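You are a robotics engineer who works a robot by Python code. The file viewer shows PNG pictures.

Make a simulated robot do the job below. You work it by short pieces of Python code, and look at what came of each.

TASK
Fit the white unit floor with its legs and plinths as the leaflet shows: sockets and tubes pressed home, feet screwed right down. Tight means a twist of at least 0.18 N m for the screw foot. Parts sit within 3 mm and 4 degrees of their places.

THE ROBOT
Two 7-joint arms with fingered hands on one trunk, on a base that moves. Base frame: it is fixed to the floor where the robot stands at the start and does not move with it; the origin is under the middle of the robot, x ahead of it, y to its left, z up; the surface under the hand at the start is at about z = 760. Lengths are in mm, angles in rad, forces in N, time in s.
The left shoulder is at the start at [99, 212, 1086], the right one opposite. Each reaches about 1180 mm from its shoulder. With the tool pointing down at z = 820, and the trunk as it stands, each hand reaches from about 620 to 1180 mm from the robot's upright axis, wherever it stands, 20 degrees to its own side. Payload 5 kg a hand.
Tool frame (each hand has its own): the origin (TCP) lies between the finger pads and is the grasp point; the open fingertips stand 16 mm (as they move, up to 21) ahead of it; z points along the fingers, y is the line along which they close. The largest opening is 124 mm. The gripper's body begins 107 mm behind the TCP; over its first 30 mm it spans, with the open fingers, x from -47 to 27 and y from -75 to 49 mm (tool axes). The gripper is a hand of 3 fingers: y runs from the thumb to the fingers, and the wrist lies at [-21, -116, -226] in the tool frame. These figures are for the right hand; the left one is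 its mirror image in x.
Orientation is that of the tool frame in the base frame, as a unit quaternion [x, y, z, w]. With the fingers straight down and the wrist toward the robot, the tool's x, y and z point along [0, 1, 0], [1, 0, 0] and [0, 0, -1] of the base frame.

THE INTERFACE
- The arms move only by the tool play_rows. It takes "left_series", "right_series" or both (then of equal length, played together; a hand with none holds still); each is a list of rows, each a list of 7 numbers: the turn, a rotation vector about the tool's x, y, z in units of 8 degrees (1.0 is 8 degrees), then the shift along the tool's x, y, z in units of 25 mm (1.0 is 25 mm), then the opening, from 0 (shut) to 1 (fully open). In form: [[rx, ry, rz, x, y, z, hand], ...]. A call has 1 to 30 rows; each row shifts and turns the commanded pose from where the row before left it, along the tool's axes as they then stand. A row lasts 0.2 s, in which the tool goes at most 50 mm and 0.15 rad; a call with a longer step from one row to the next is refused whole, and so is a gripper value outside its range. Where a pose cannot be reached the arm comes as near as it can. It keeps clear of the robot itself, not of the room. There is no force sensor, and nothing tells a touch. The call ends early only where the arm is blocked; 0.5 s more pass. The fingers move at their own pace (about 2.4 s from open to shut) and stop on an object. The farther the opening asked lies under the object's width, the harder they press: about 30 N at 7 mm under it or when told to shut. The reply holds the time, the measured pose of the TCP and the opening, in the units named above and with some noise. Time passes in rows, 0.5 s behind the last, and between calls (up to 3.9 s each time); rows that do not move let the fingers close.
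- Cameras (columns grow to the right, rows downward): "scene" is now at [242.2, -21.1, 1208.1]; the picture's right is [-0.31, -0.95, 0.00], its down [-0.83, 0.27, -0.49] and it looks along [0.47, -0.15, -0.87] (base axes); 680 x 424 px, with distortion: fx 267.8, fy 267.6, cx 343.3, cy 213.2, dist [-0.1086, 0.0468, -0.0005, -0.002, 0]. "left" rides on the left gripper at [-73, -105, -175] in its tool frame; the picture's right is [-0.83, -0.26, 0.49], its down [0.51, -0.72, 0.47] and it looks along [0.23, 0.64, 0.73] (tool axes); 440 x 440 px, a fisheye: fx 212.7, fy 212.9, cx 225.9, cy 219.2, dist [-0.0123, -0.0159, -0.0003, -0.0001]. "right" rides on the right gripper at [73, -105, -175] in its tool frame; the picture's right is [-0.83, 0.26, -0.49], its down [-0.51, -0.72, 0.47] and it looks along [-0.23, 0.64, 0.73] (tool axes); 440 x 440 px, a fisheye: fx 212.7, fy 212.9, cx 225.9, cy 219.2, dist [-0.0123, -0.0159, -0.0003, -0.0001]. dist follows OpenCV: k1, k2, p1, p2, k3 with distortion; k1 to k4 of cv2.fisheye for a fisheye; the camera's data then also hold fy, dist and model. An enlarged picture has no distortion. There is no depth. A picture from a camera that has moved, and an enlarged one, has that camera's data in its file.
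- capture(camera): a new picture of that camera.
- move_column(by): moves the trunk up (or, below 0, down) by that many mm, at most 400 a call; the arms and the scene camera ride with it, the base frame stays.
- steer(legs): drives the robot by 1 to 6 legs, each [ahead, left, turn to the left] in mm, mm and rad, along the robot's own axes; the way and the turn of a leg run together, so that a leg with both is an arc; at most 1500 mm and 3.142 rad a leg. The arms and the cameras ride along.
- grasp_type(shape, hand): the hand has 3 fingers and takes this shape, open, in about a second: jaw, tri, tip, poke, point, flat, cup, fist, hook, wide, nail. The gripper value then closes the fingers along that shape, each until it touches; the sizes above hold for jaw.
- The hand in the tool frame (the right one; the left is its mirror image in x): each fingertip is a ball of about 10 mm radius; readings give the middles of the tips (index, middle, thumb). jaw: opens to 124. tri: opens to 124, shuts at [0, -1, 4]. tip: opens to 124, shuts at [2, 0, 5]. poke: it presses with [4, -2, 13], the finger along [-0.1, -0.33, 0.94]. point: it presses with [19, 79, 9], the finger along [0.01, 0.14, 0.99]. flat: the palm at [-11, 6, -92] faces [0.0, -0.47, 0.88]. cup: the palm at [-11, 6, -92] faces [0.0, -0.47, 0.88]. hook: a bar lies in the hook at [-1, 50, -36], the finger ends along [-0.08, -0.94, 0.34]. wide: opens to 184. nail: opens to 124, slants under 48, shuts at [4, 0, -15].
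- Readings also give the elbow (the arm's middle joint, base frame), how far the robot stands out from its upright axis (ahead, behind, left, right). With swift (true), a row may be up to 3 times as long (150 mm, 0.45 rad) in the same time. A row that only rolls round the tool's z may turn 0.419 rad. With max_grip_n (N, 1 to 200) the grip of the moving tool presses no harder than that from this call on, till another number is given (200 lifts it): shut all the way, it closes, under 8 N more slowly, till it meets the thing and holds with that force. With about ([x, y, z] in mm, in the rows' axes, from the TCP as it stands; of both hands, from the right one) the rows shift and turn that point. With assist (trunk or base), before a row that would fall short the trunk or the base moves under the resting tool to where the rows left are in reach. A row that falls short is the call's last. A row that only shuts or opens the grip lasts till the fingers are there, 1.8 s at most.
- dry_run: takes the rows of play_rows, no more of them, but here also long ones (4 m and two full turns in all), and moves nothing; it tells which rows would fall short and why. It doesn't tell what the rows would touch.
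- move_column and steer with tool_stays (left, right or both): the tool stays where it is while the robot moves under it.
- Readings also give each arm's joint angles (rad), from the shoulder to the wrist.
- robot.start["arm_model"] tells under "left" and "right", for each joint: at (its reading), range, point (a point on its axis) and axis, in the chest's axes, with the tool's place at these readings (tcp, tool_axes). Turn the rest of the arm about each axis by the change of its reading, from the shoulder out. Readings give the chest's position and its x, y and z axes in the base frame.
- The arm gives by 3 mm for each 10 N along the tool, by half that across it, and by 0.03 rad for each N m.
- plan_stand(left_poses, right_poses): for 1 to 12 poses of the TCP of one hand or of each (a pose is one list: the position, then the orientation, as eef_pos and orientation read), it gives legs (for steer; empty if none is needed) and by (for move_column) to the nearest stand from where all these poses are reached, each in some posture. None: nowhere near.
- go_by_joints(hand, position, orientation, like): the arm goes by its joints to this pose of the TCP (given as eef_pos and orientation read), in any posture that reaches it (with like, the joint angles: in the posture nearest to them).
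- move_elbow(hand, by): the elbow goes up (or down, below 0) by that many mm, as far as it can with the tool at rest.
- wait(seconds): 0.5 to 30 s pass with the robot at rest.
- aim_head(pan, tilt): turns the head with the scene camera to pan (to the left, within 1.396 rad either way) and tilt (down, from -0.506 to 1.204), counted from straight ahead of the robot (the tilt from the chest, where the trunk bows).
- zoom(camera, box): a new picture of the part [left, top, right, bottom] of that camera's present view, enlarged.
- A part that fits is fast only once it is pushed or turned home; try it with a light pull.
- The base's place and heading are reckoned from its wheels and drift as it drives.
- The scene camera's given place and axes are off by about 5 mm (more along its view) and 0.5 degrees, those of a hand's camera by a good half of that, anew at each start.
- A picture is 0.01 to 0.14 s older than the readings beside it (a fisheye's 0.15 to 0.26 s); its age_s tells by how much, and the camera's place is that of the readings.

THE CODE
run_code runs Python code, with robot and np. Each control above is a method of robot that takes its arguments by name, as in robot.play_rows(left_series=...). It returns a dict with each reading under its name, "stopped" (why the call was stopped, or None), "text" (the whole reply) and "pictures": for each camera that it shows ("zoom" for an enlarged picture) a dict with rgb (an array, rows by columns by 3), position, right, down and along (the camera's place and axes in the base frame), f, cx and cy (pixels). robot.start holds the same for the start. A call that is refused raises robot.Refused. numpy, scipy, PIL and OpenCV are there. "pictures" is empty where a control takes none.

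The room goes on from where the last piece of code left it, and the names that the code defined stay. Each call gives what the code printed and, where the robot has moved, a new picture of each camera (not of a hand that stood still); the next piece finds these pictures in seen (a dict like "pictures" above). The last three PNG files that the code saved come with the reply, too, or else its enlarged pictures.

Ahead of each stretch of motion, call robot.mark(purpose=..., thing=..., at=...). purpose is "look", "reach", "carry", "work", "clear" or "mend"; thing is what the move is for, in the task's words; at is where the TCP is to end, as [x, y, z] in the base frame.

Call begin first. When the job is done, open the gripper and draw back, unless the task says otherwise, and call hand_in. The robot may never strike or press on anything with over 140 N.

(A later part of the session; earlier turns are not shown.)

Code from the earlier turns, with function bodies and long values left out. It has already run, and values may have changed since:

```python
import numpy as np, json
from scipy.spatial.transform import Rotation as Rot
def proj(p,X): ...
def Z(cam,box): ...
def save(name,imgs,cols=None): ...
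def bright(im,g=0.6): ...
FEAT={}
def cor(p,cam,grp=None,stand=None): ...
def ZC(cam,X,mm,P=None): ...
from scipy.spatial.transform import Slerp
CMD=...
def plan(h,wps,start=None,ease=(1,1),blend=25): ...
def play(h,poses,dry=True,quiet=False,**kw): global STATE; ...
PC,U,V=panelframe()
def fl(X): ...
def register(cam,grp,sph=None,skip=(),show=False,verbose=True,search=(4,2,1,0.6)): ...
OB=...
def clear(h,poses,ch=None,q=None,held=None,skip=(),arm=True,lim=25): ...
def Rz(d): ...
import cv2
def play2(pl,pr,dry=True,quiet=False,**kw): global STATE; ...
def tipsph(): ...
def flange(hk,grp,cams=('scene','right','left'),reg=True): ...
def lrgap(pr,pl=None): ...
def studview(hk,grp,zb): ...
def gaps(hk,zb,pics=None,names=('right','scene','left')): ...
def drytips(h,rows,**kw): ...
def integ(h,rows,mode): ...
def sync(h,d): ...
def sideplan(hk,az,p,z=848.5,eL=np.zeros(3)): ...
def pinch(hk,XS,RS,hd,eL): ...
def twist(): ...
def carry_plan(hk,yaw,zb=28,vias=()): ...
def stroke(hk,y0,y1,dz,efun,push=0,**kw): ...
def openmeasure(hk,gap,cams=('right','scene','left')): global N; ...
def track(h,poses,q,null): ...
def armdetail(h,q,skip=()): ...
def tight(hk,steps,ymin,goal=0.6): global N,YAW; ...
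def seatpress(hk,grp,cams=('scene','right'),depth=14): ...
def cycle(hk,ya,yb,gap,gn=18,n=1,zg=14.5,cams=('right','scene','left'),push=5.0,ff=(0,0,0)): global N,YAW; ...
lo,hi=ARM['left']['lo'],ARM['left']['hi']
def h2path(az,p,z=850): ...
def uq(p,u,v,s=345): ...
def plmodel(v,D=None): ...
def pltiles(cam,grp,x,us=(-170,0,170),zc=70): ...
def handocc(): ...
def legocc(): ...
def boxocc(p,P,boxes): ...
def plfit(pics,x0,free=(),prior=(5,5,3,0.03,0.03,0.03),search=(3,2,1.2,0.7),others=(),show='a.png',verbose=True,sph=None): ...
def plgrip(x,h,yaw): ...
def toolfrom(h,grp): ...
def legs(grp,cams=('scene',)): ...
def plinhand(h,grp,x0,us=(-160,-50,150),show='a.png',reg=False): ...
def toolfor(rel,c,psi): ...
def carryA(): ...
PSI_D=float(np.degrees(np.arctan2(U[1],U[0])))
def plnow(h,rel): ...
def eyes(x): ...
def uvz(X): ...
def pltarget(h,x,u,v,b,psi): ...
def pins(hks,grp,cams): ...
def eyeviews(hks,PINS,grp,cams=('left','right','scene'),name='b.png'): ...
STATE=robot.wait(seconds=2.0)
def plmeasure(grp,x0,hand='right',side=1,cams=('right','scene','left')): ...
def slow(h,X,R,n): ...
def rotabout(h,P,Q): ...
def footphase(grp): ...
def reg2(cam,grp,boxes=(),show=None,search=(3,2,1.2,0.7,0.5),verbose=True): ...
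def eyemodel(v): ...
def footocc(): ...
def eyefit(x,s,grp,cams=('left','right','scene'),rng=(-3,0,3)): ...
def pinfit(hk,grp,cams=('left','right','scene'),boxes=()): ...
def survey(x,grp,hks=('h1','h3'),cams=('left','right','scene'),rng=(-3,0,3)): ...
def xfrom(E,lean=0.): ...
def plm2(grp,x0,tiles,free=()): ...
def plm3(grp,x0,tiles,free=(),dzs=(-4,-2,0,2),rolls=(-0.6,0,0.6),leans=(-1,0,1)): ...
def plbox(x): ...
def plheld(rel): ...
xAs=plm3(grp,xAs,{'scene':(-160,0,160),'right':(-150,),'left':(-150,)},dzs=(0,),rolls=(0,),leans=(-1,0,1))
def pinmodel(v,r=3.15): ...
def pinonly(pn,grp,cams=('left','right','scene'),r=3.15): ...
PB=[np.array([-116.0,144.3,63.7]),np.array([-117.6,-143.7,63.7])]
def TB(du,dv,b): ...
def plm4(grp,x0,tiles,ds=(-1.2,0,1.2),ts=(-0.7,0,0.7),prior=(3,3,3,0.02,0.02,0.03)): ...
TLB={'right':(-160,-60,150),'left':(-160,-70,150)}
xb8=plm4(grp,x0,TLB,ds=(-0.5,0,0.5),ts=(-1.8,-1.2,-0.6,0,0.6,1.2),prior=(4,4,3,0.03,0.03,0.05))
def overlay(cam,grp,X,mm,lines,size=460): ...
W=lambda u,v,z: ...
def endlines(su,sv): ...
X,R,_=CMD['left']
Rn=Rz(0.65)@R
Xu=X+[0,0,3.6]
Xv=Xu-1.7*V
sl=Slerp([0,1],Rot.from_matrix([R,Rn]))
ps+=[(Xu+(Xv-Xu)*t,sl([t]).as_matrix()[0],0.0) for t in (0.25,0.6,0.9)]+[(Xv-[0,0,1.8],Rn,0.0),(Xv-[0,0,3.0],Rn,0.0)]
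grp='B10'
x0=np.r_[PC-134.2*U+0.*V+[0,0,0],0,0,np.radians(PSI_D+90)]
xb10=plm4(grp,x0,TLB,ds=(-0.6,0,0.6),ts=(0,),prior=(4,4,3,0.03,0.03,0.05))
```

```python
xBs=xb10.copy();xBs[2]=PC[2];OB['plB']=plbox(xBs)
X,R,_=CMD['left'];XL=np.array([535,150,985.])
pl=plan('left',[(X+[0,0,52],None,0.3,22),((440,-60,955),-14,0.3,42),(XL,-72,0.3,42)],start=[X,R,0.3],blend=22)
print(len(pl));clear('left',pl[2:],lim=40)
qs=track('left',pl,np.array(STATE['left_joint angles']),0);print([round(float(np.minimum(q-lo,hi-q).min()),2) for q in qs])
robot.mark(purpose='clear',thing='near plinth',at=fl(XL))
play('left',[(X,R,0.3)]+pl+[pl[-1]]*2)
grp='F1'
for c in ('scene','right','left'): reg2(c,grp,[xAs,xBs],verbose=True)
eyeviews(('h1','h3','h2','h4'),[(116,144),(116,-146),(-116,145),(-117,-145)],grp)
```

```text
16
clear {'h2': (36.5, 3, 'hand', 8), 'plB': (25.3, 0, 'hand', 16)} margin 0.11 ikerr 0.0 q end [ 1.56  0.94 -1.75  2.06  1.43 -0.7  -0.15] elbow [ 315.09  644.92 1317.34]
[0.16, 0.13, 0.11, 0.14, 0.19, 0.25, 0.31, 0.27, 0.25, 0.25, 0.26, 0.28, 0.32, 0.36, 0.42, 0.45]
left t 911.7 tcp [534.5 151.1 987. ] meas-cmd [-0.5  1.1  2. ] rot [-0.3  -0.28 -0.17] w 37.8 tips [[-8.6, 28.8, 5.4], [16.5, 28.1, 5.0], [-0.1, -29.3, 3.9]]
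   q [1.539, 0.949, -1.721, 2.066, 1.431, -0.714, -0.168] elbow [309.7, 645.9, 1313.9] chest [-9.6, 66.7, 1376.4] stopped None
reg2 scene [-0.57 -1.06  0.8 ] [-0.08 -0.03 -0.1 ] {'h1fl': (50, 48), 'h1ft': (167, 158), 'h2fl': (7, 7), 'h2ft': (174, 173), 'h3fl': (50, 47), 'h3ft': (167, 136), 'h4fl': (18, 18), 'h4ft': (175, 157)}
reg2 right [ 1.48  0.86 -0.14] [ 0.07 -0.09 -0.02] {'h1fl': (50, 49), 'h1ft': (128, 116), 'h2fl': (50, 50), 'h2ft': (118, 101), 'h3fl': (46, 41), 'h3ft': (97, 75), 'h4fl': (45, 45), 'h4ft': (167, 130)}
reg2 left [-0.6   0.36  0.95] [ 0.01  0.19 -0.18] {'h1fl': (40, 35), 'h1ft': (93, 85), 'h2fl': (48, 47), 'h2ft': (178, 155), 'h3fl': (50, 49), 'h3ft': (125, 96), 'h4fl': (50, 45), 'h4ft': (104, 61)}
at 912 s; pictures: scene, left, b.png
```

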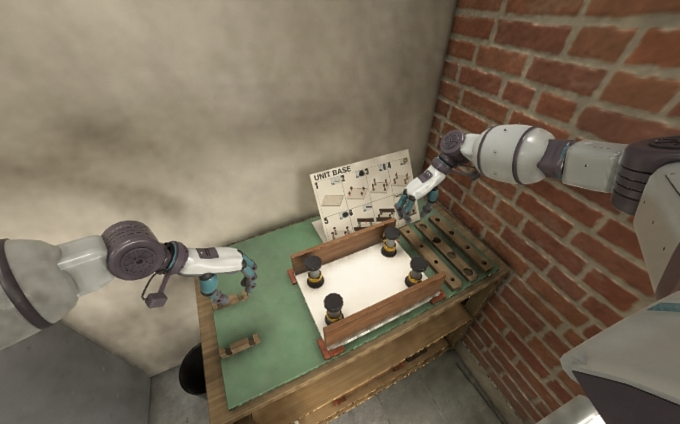

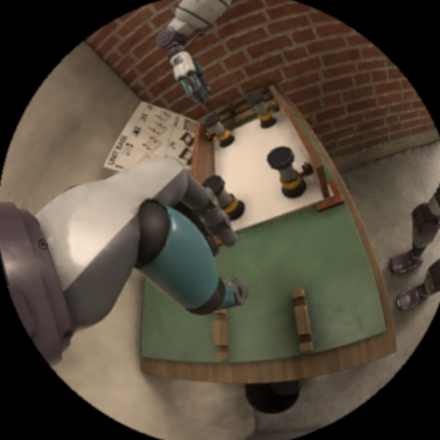

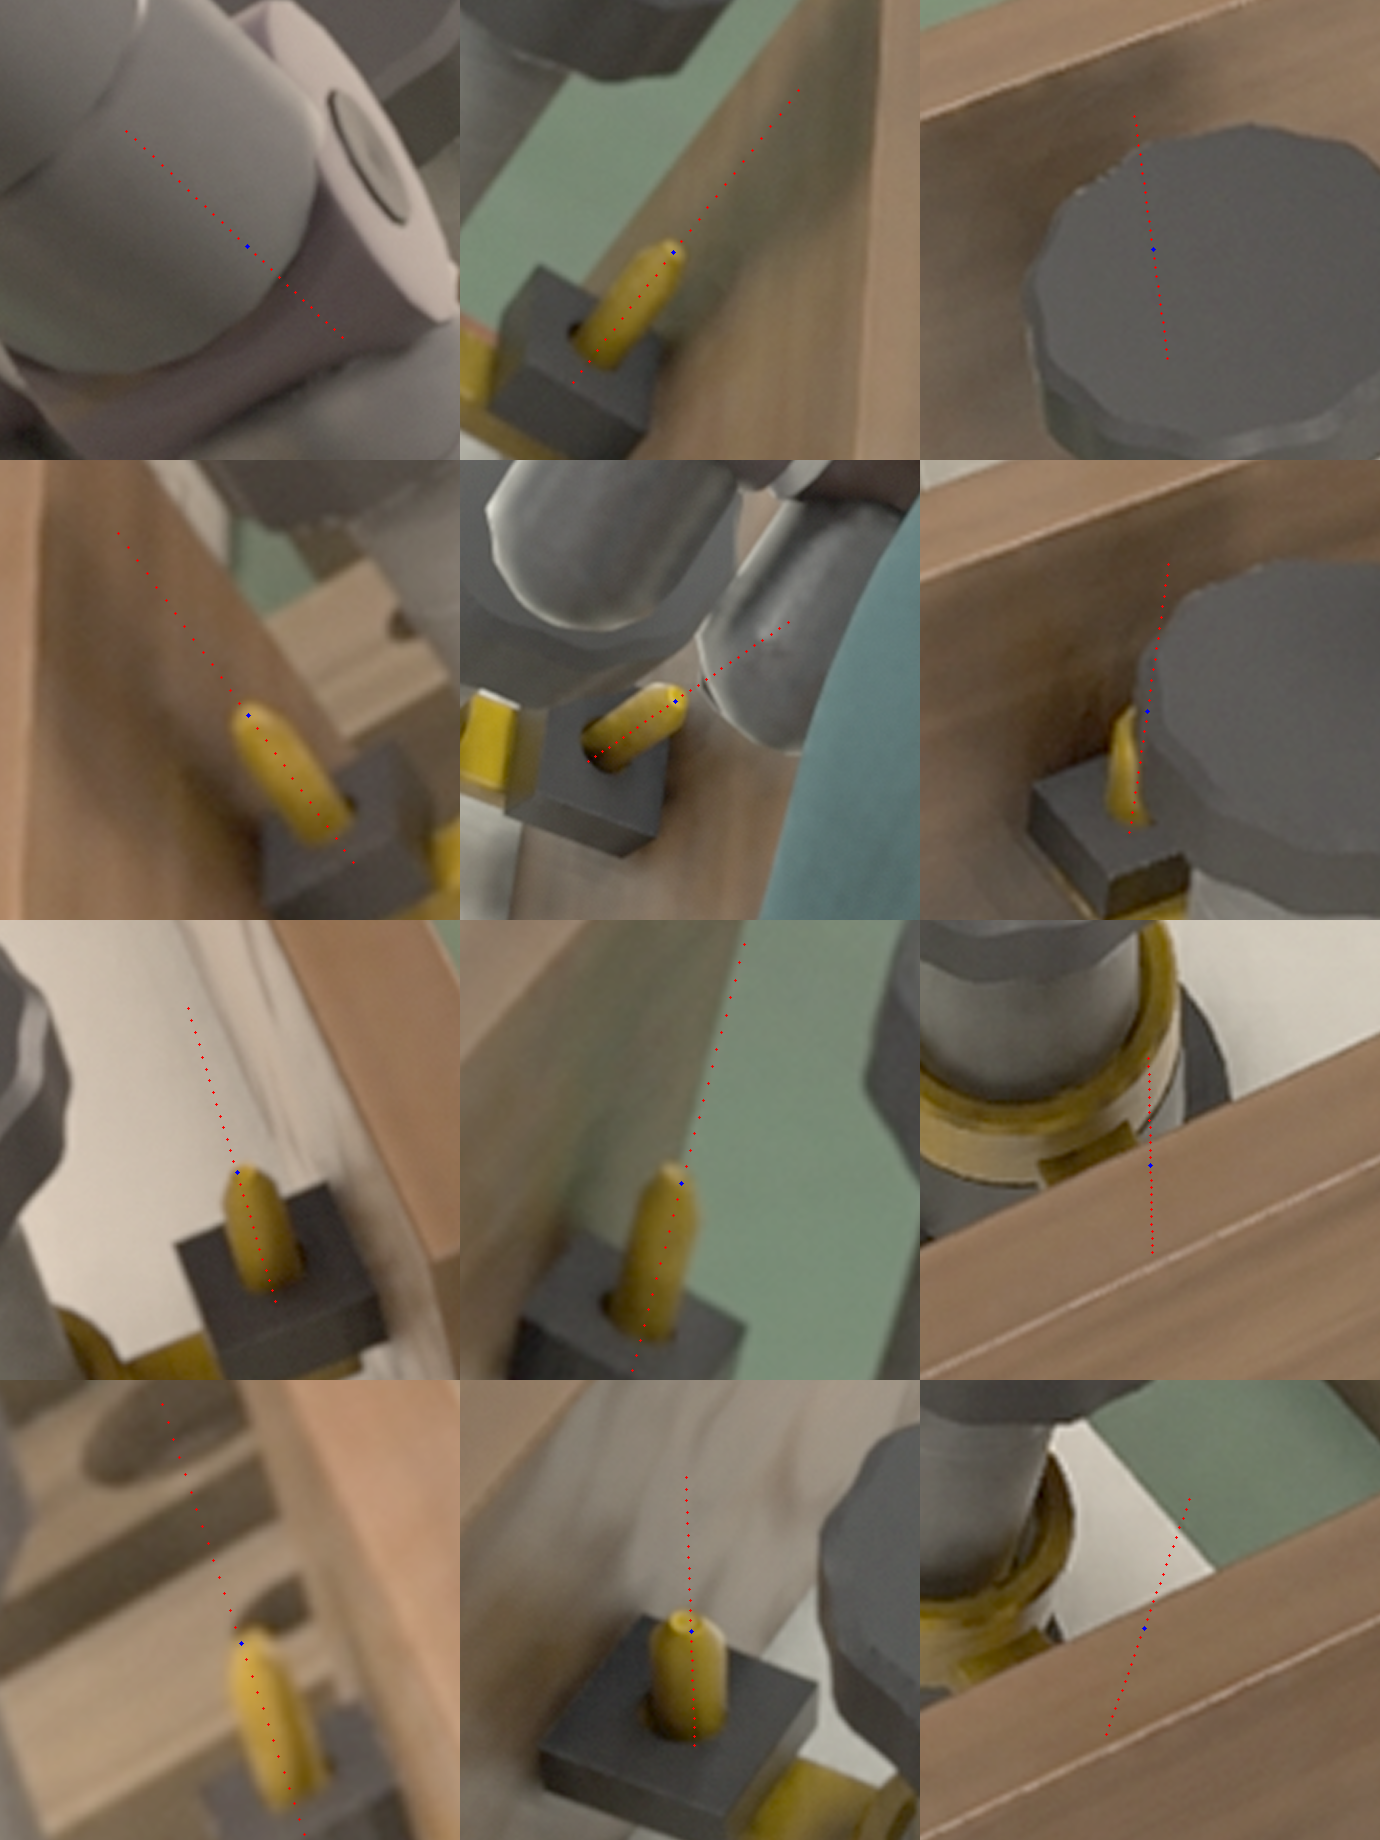

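```python
g2='F2'
legs(g2)
for cam in ('left','right'):
    try: register(cam,g2)
    except Exception as e: print(e)
for hk in ('h1','h2','h3','h4'): flange(hk,g2,('left','right'),reg=False)
xA_=plm3(grp,xAs,{'scene':(-160,0,160),'right':(-150,),'left':(150,)},dzs=(0,),rolls=(0,),leans=(-1,0,1))
xB_=plm3(grp,xBs,{'scene':(-160,0,160),'right':(-150,150),'left':(150,-150)},dzs=(0,),rolls=(0,),leans=(-1,0,1))
ims=[]
for cam in ('left','right'):
    for hk in ('h1','h2','h3','h4'):
        ims.append(overlay(cam,grp,FEAT[hk]+[0,0,48],150,[],size=400))
save('b.png',ims,4)
z=Z('scene',[305,145,425,255]);save('c.png',[cv2.resize(bright(z['rgb']),None,fx=2,fy=2,interpolation=cv2.INTER_CUBIC)],1)
```

```text
h1 [('scene', 'gap -0.63', 'phase 7.5', 'side', 0, 125)]
h1 flange z [('scene', np.float64(-0.09), np.int64(48))]
h2 [('scene', 'gap -0.68', 'phase 0.9', 'side', 0, 128)]
h2 flange z [('scene', np.float64(4.58), np.int64(13))]
h3 [('scene', 'gap -0.45', 'phase 20.6', 'side', -1, 124)]
h3 flange z [('scene', np.float64(-0.61), np.int64(46))]
h4 [('scene', 'gap -0.43', 'phase 22.3', 'side', 0, 127)]
h4 flange z [('scene', np.float64(0.16), np.int64(23))]
reg left [ 0.07 -0.51  0.8 ] [-0.09  0.09 -0.15] n 102 inl 0.90 {1: (40, -0.03), 2: (10, 0.0), 3: (52, -0.02)}
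reg right [ 0.66  0.52 -0.2 ] [ 0.03  0.04 -0.05] n 94 inl 0.98 {1: (60, 0.0), 2: (2, -0.05), 3: (32, 0.0)}
h1 flange z [('left', np.float64(0.09), np.int64(34)), ('right', np.float64(-0.02), np.int64(42))]
h2 flange z [('left', np.float64(0.25), np.int64(48)), ('right', np.float64(-0.18), np.int64(47))]
h3 flange z [('left', np.float64(-0.19), np.int64(37)), ('right', np.float64(0.5), np.int64(43))]
h4 flange z [('left', np.float64(-0.64), np.int64(35)), ('right', np.float64(0.3), np.int64(44))]
   1003 [132.83  -0.88  -0.27] [ -0.01   0.02 -85.53]
   1002 [132.83  -0.88  -0.27] [ -0.01   0.03 -85.53]
   1001 [132.84  -0.88  -0.27] [ -0.01   0.02 -85.53]
plinth [ 695.52 -207.35  790.39] [ -0.     0.02 -85.53] inl 999 of 1233 {}
plinth uvz [132.83  -0.89  -0.26] dpsi 0.03 [array([114.92, 144.11,  36.95]), array([ 115.07, -145.89,   36.96])]
   1054 [-135.      0.08   -0.13] [ 0.05  0.03 94.15]
   1052 [-135.      0.08   -0.13] [ 0.05  0.03 94.15]
   981 [-134.96   -0.11   -0.5 ] [-0.03  0.2  94.15]
plinth [ 428.43 -227.13  790.53] [ 0.05  0.04 94.15] inl 1055 of 1665 {}
plinth uvz [-134.99    0.08   -0.12] dpsi -0.29 [array([-117.87, -145.05,   36.93]), array([-116.37,  144.95,   37.21])]
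at 912 s; pictures: a.png, b.png, c.png
```

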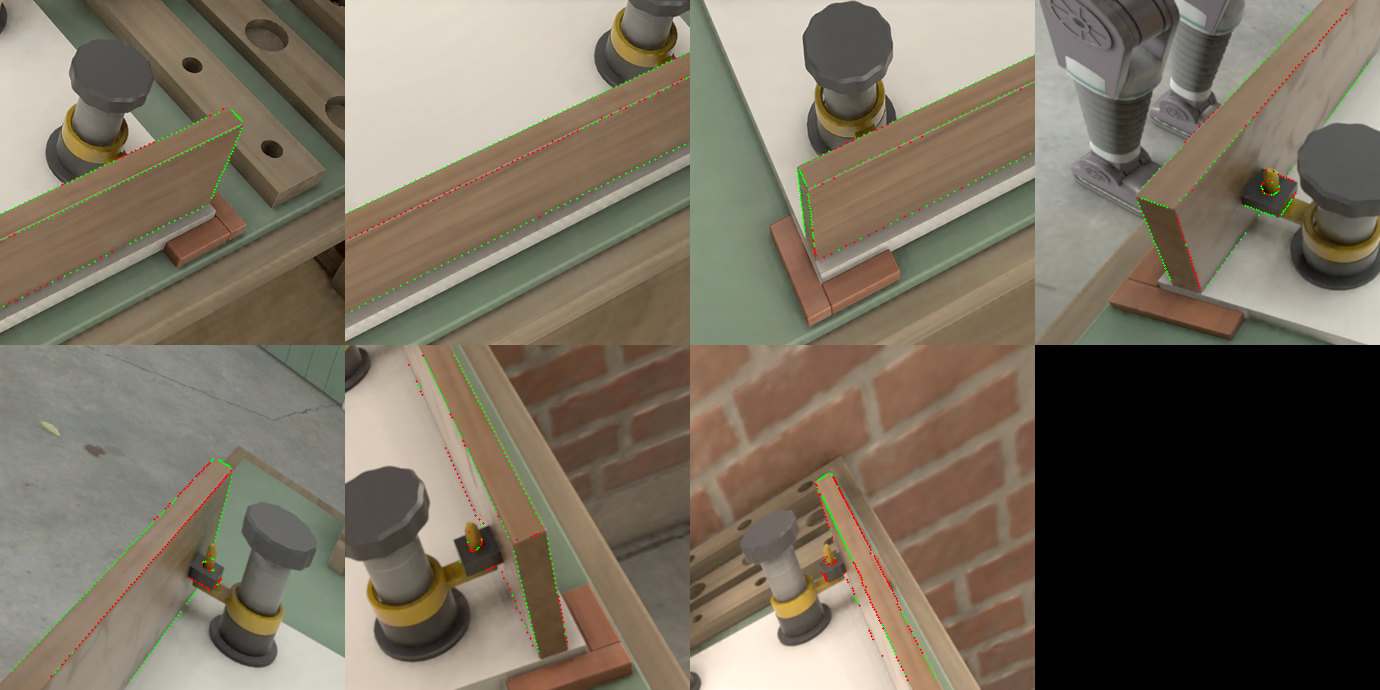

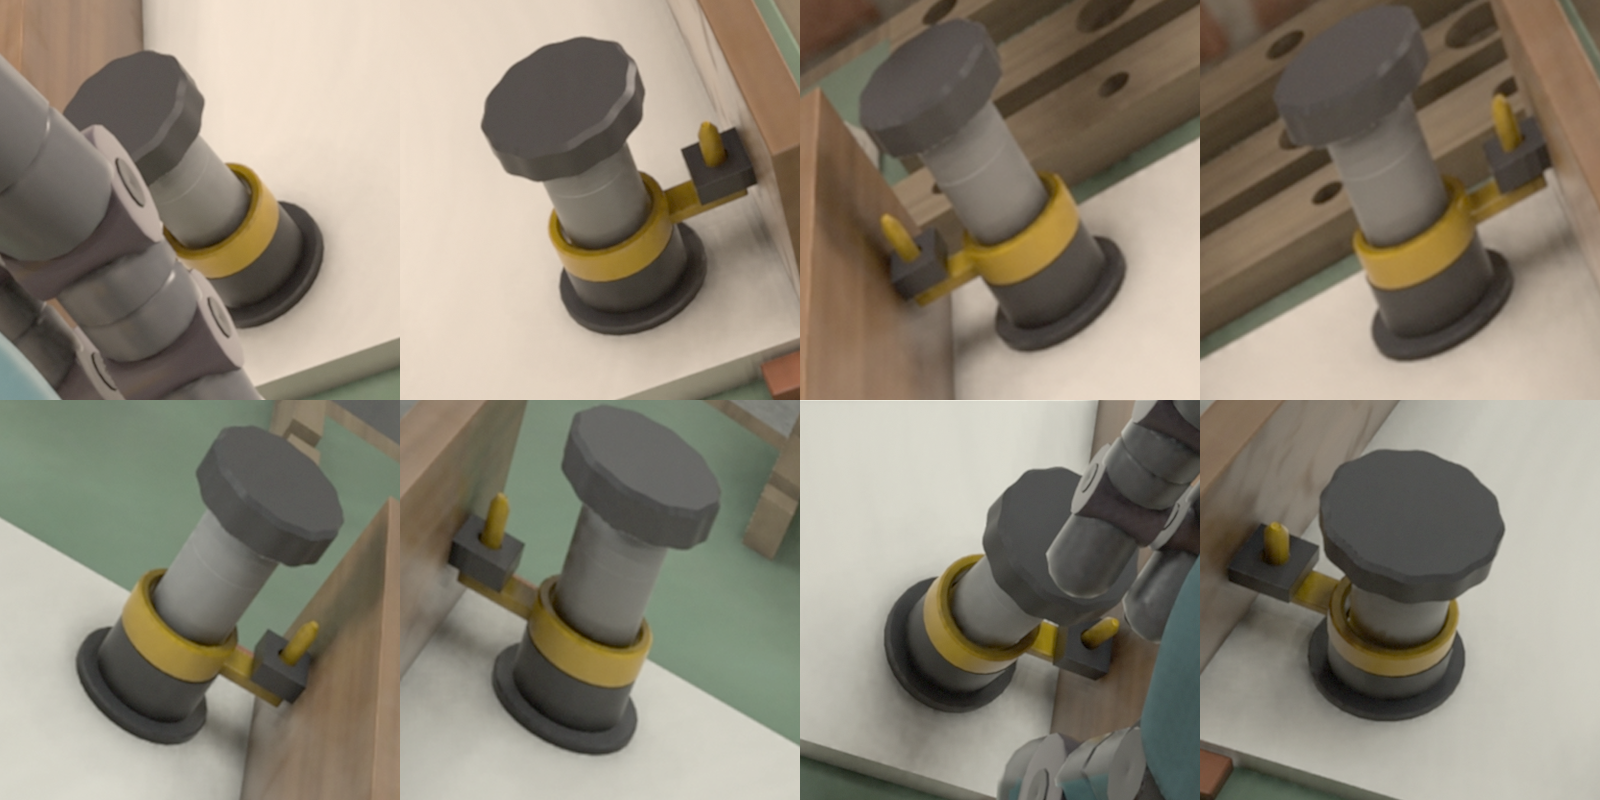

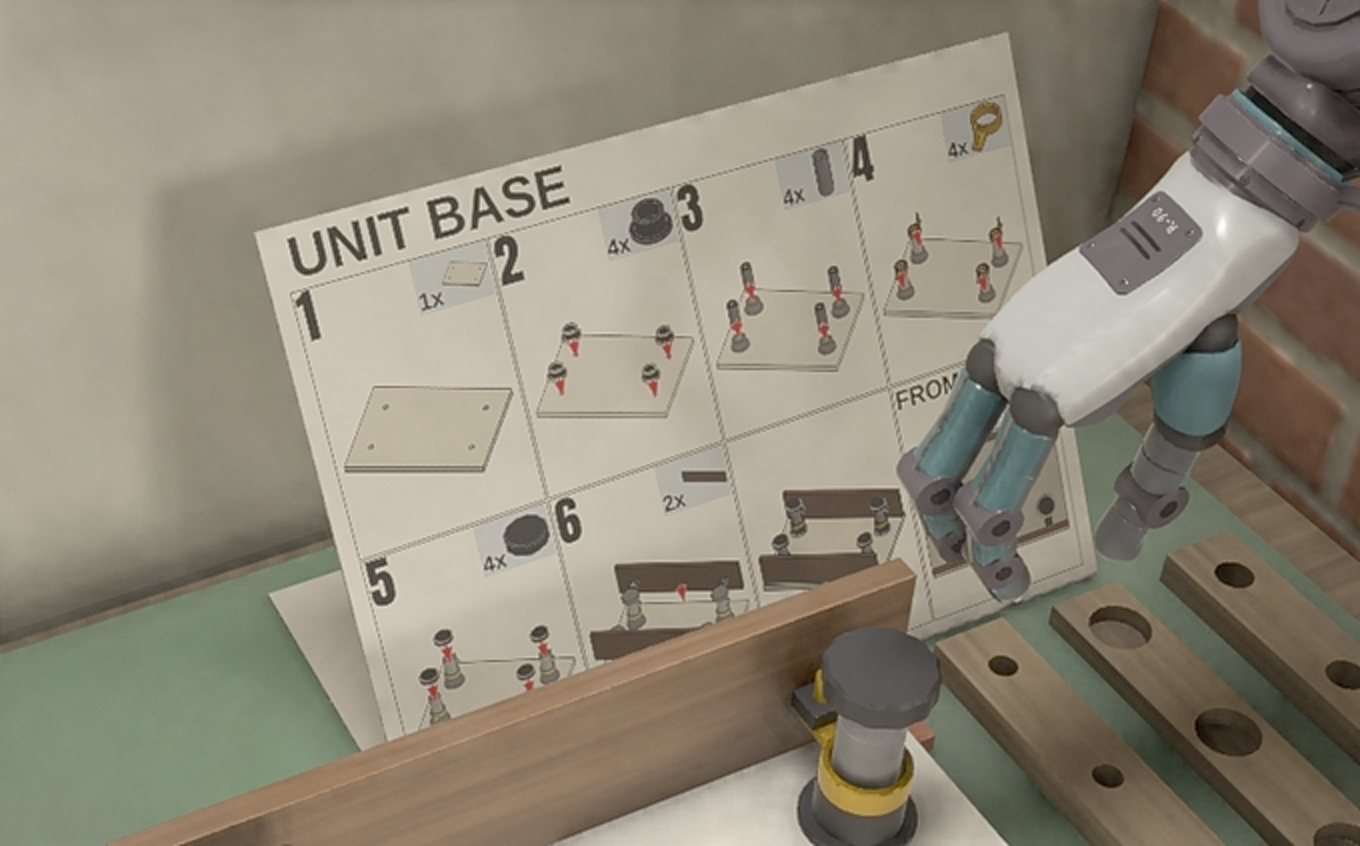

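```python
XRf=np.array([585,-480,1040.])
pr=plan('right',[(XRf,70,0.8,22)]);pr+=[pr[-1]]
pl=[(CMD['left'][0],CMD['left'][1],0.8)]*len(pr)
clear('right',pr,lim=80)
robot.mark(purpose='clear',thing='white unit floor',at=fl(XRf))
play2(pl,pr)
z=Z('scene',[270,205,470,370]);save('c.png',[cv2.resize(bright(z['rgb']),None,fx=1.8,fy=1.8,interpolation=cv2.INTER_CUBIC)],1)
grp='F3'
for c in ('scene','right','left'): reg2(c,grp,[xAs,xBs],verbose=False)
xA_=plm3(grp,xA_,{'scene':(-160,0,160),'right':(-150,),'left':(150,)},dzs=(0,),rolls=(0,),leans=(0,))
xB_=plm3(grp,xB_,{'scene':(-160,0,160),'right':(-150,150),'left':(150,-150)},dzs=(0,),rolls=(0,),leans=(0,))
```

```text
clear {'brick': (46.1, 7, 'arm', 41), 'h3': (47.5, 0, 'hand', 8), 'plA': (73.2, 0, 'hand', 8)} margin 0.59 ikerr 0.0 q end [ 1.57  1.39 -1.61  1.5   2.19 -1.14 -1.31] elbow [ 131.25 -608.83 1352.63]
left t 913.7 tcp [534.8 151.3 986.5] meas-cmd [-0.2  1.3  1.5] rot [-0.21 -0.15 -0.28] w 98.9 tips [[-9.2, 59.0, 5.5], [15.5, 58.5, 4.8], [0.3, -60.1, 4.0]]
   q [1.539, 0.949, -1.721, 2.065, 1.429, -0.714, -0.164] elbow [309.7, 645.9, 1313.9] chest [-9.2, 66.8, 1376.4] stopped None
right t 913.7 tcp [ 587.2 -478.3 1040.6] meas-cmd [2.2 1.7 0.6] rot [0.06 0.34 0.08] w 97.1 tips [[7.3, 58.8, 4.6], [-15.4, 58.8, 4.9], [-0.1, -60.6, 3.5]]
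   q [1.614, 1.381, -1.667, 1.494, 2.201, -1.138, -1.312] elbow [136.9, -608.5, 1356.0] chest [-9.2, 66.8, 1376.4] stopped None
   1054 [133.07  -1.03  -0.53] [  0.01  -0.04 -85.58]
plinth [ 695.79 -207.48  790.11] [  0.02  -0.04 -85.57] inl 1042 of 1268 {}
plinth uvz [133.08  -1.04  -0.54] dpsi -0.01 [array([115.24, 143.96,  36.69]), array([ 115.18, -146.04,   36.6 ])]
   1044 [-134.9     0.04   -0.62] [-0.02  0.07 94.1 ]
plinth [ 428.57 -227.17  789.95] [-0.    0.06 94.1 ] inl 1067 of 1569 {}
plinth uvz [-134.85    0.03   -0.7 ] dpsi -0.34 [array([-117.81, -145.07,   36.48]), array([-116.11,  144.92,   36.48])]
at 914 s; pictures: scene, right, left, c.png, a.png
```

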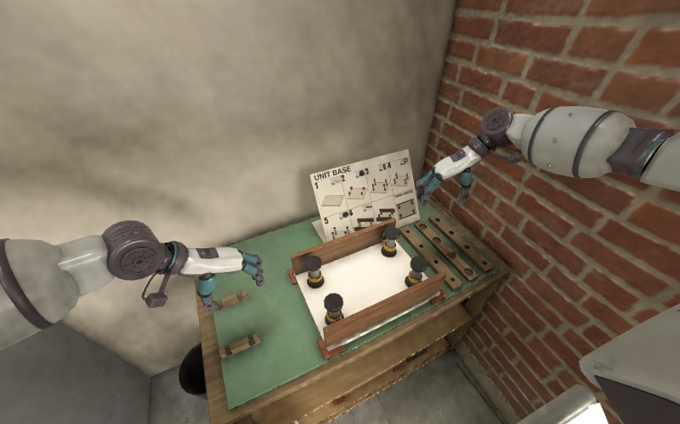

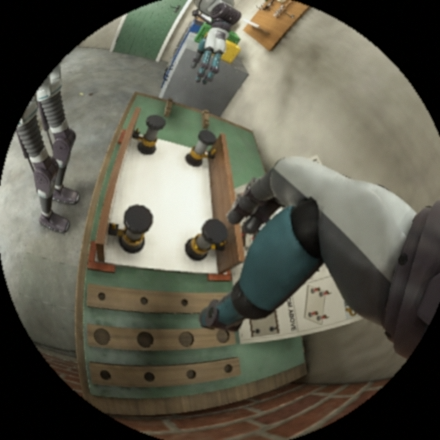

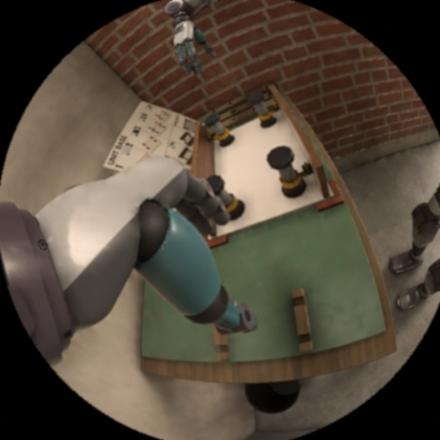

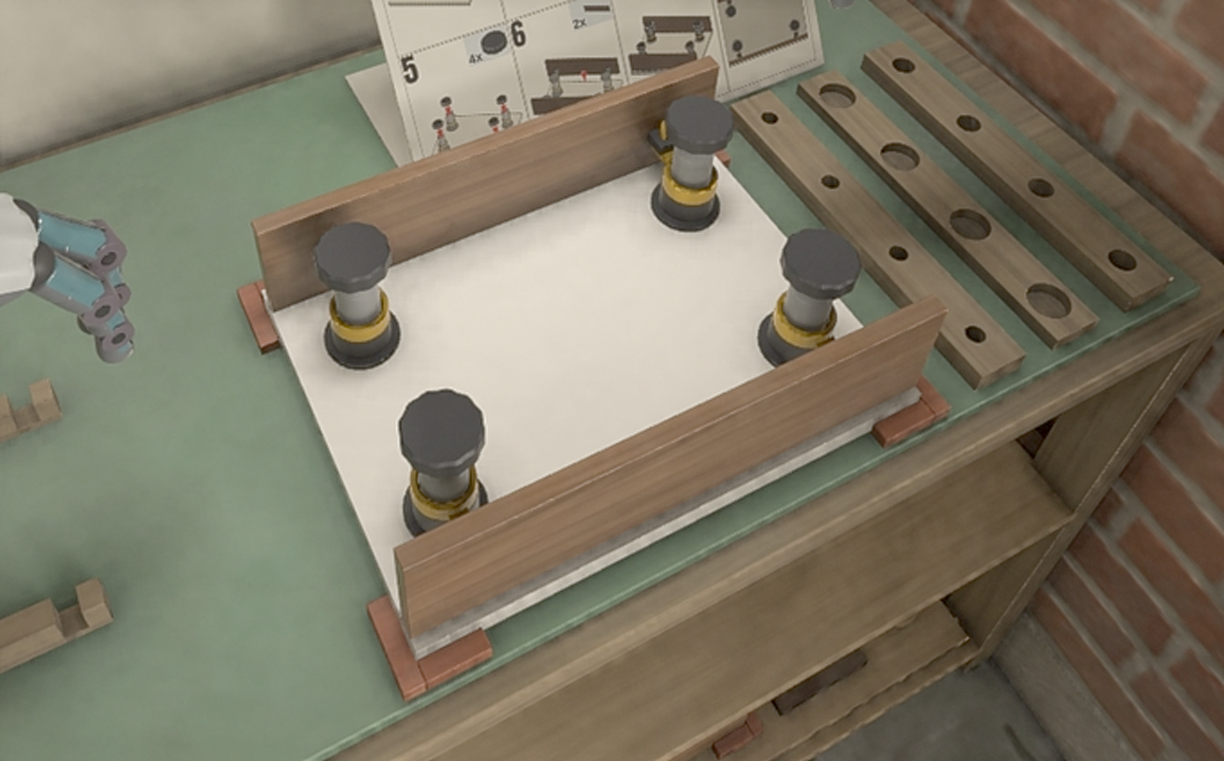

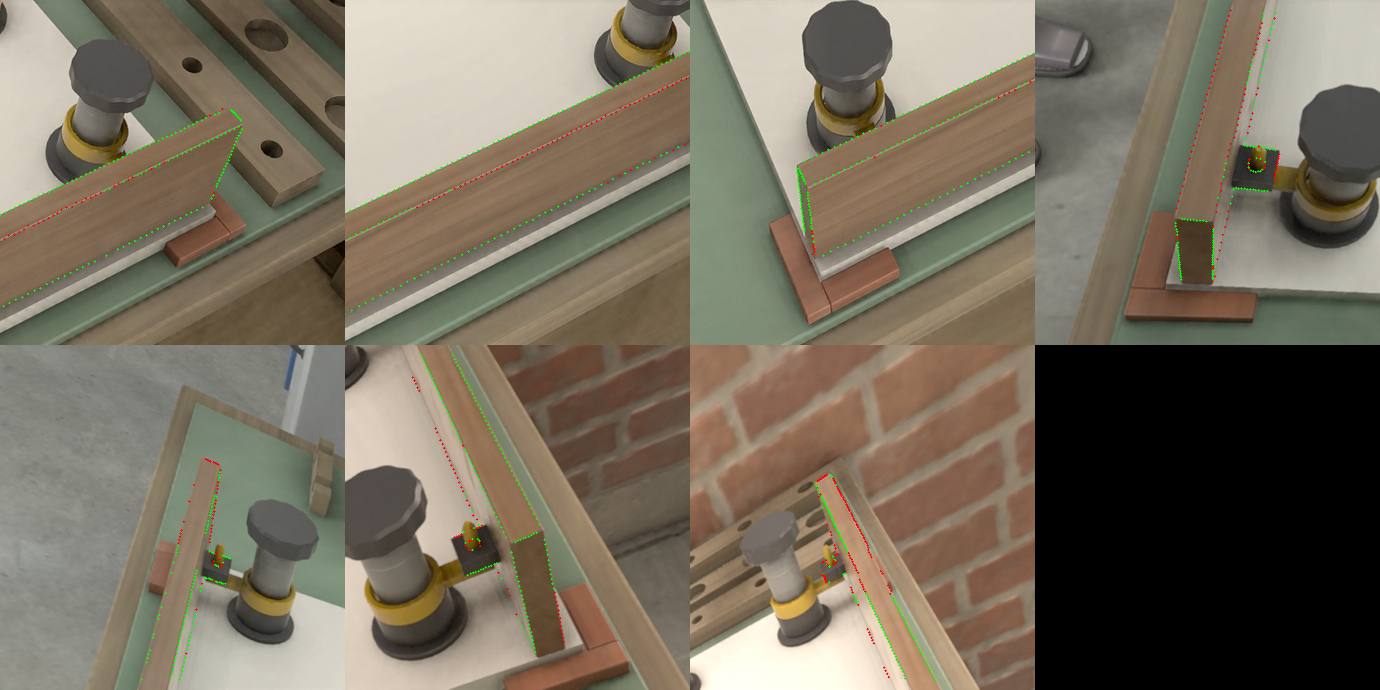

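Request:
hand_in()

```text
Handed in.
```

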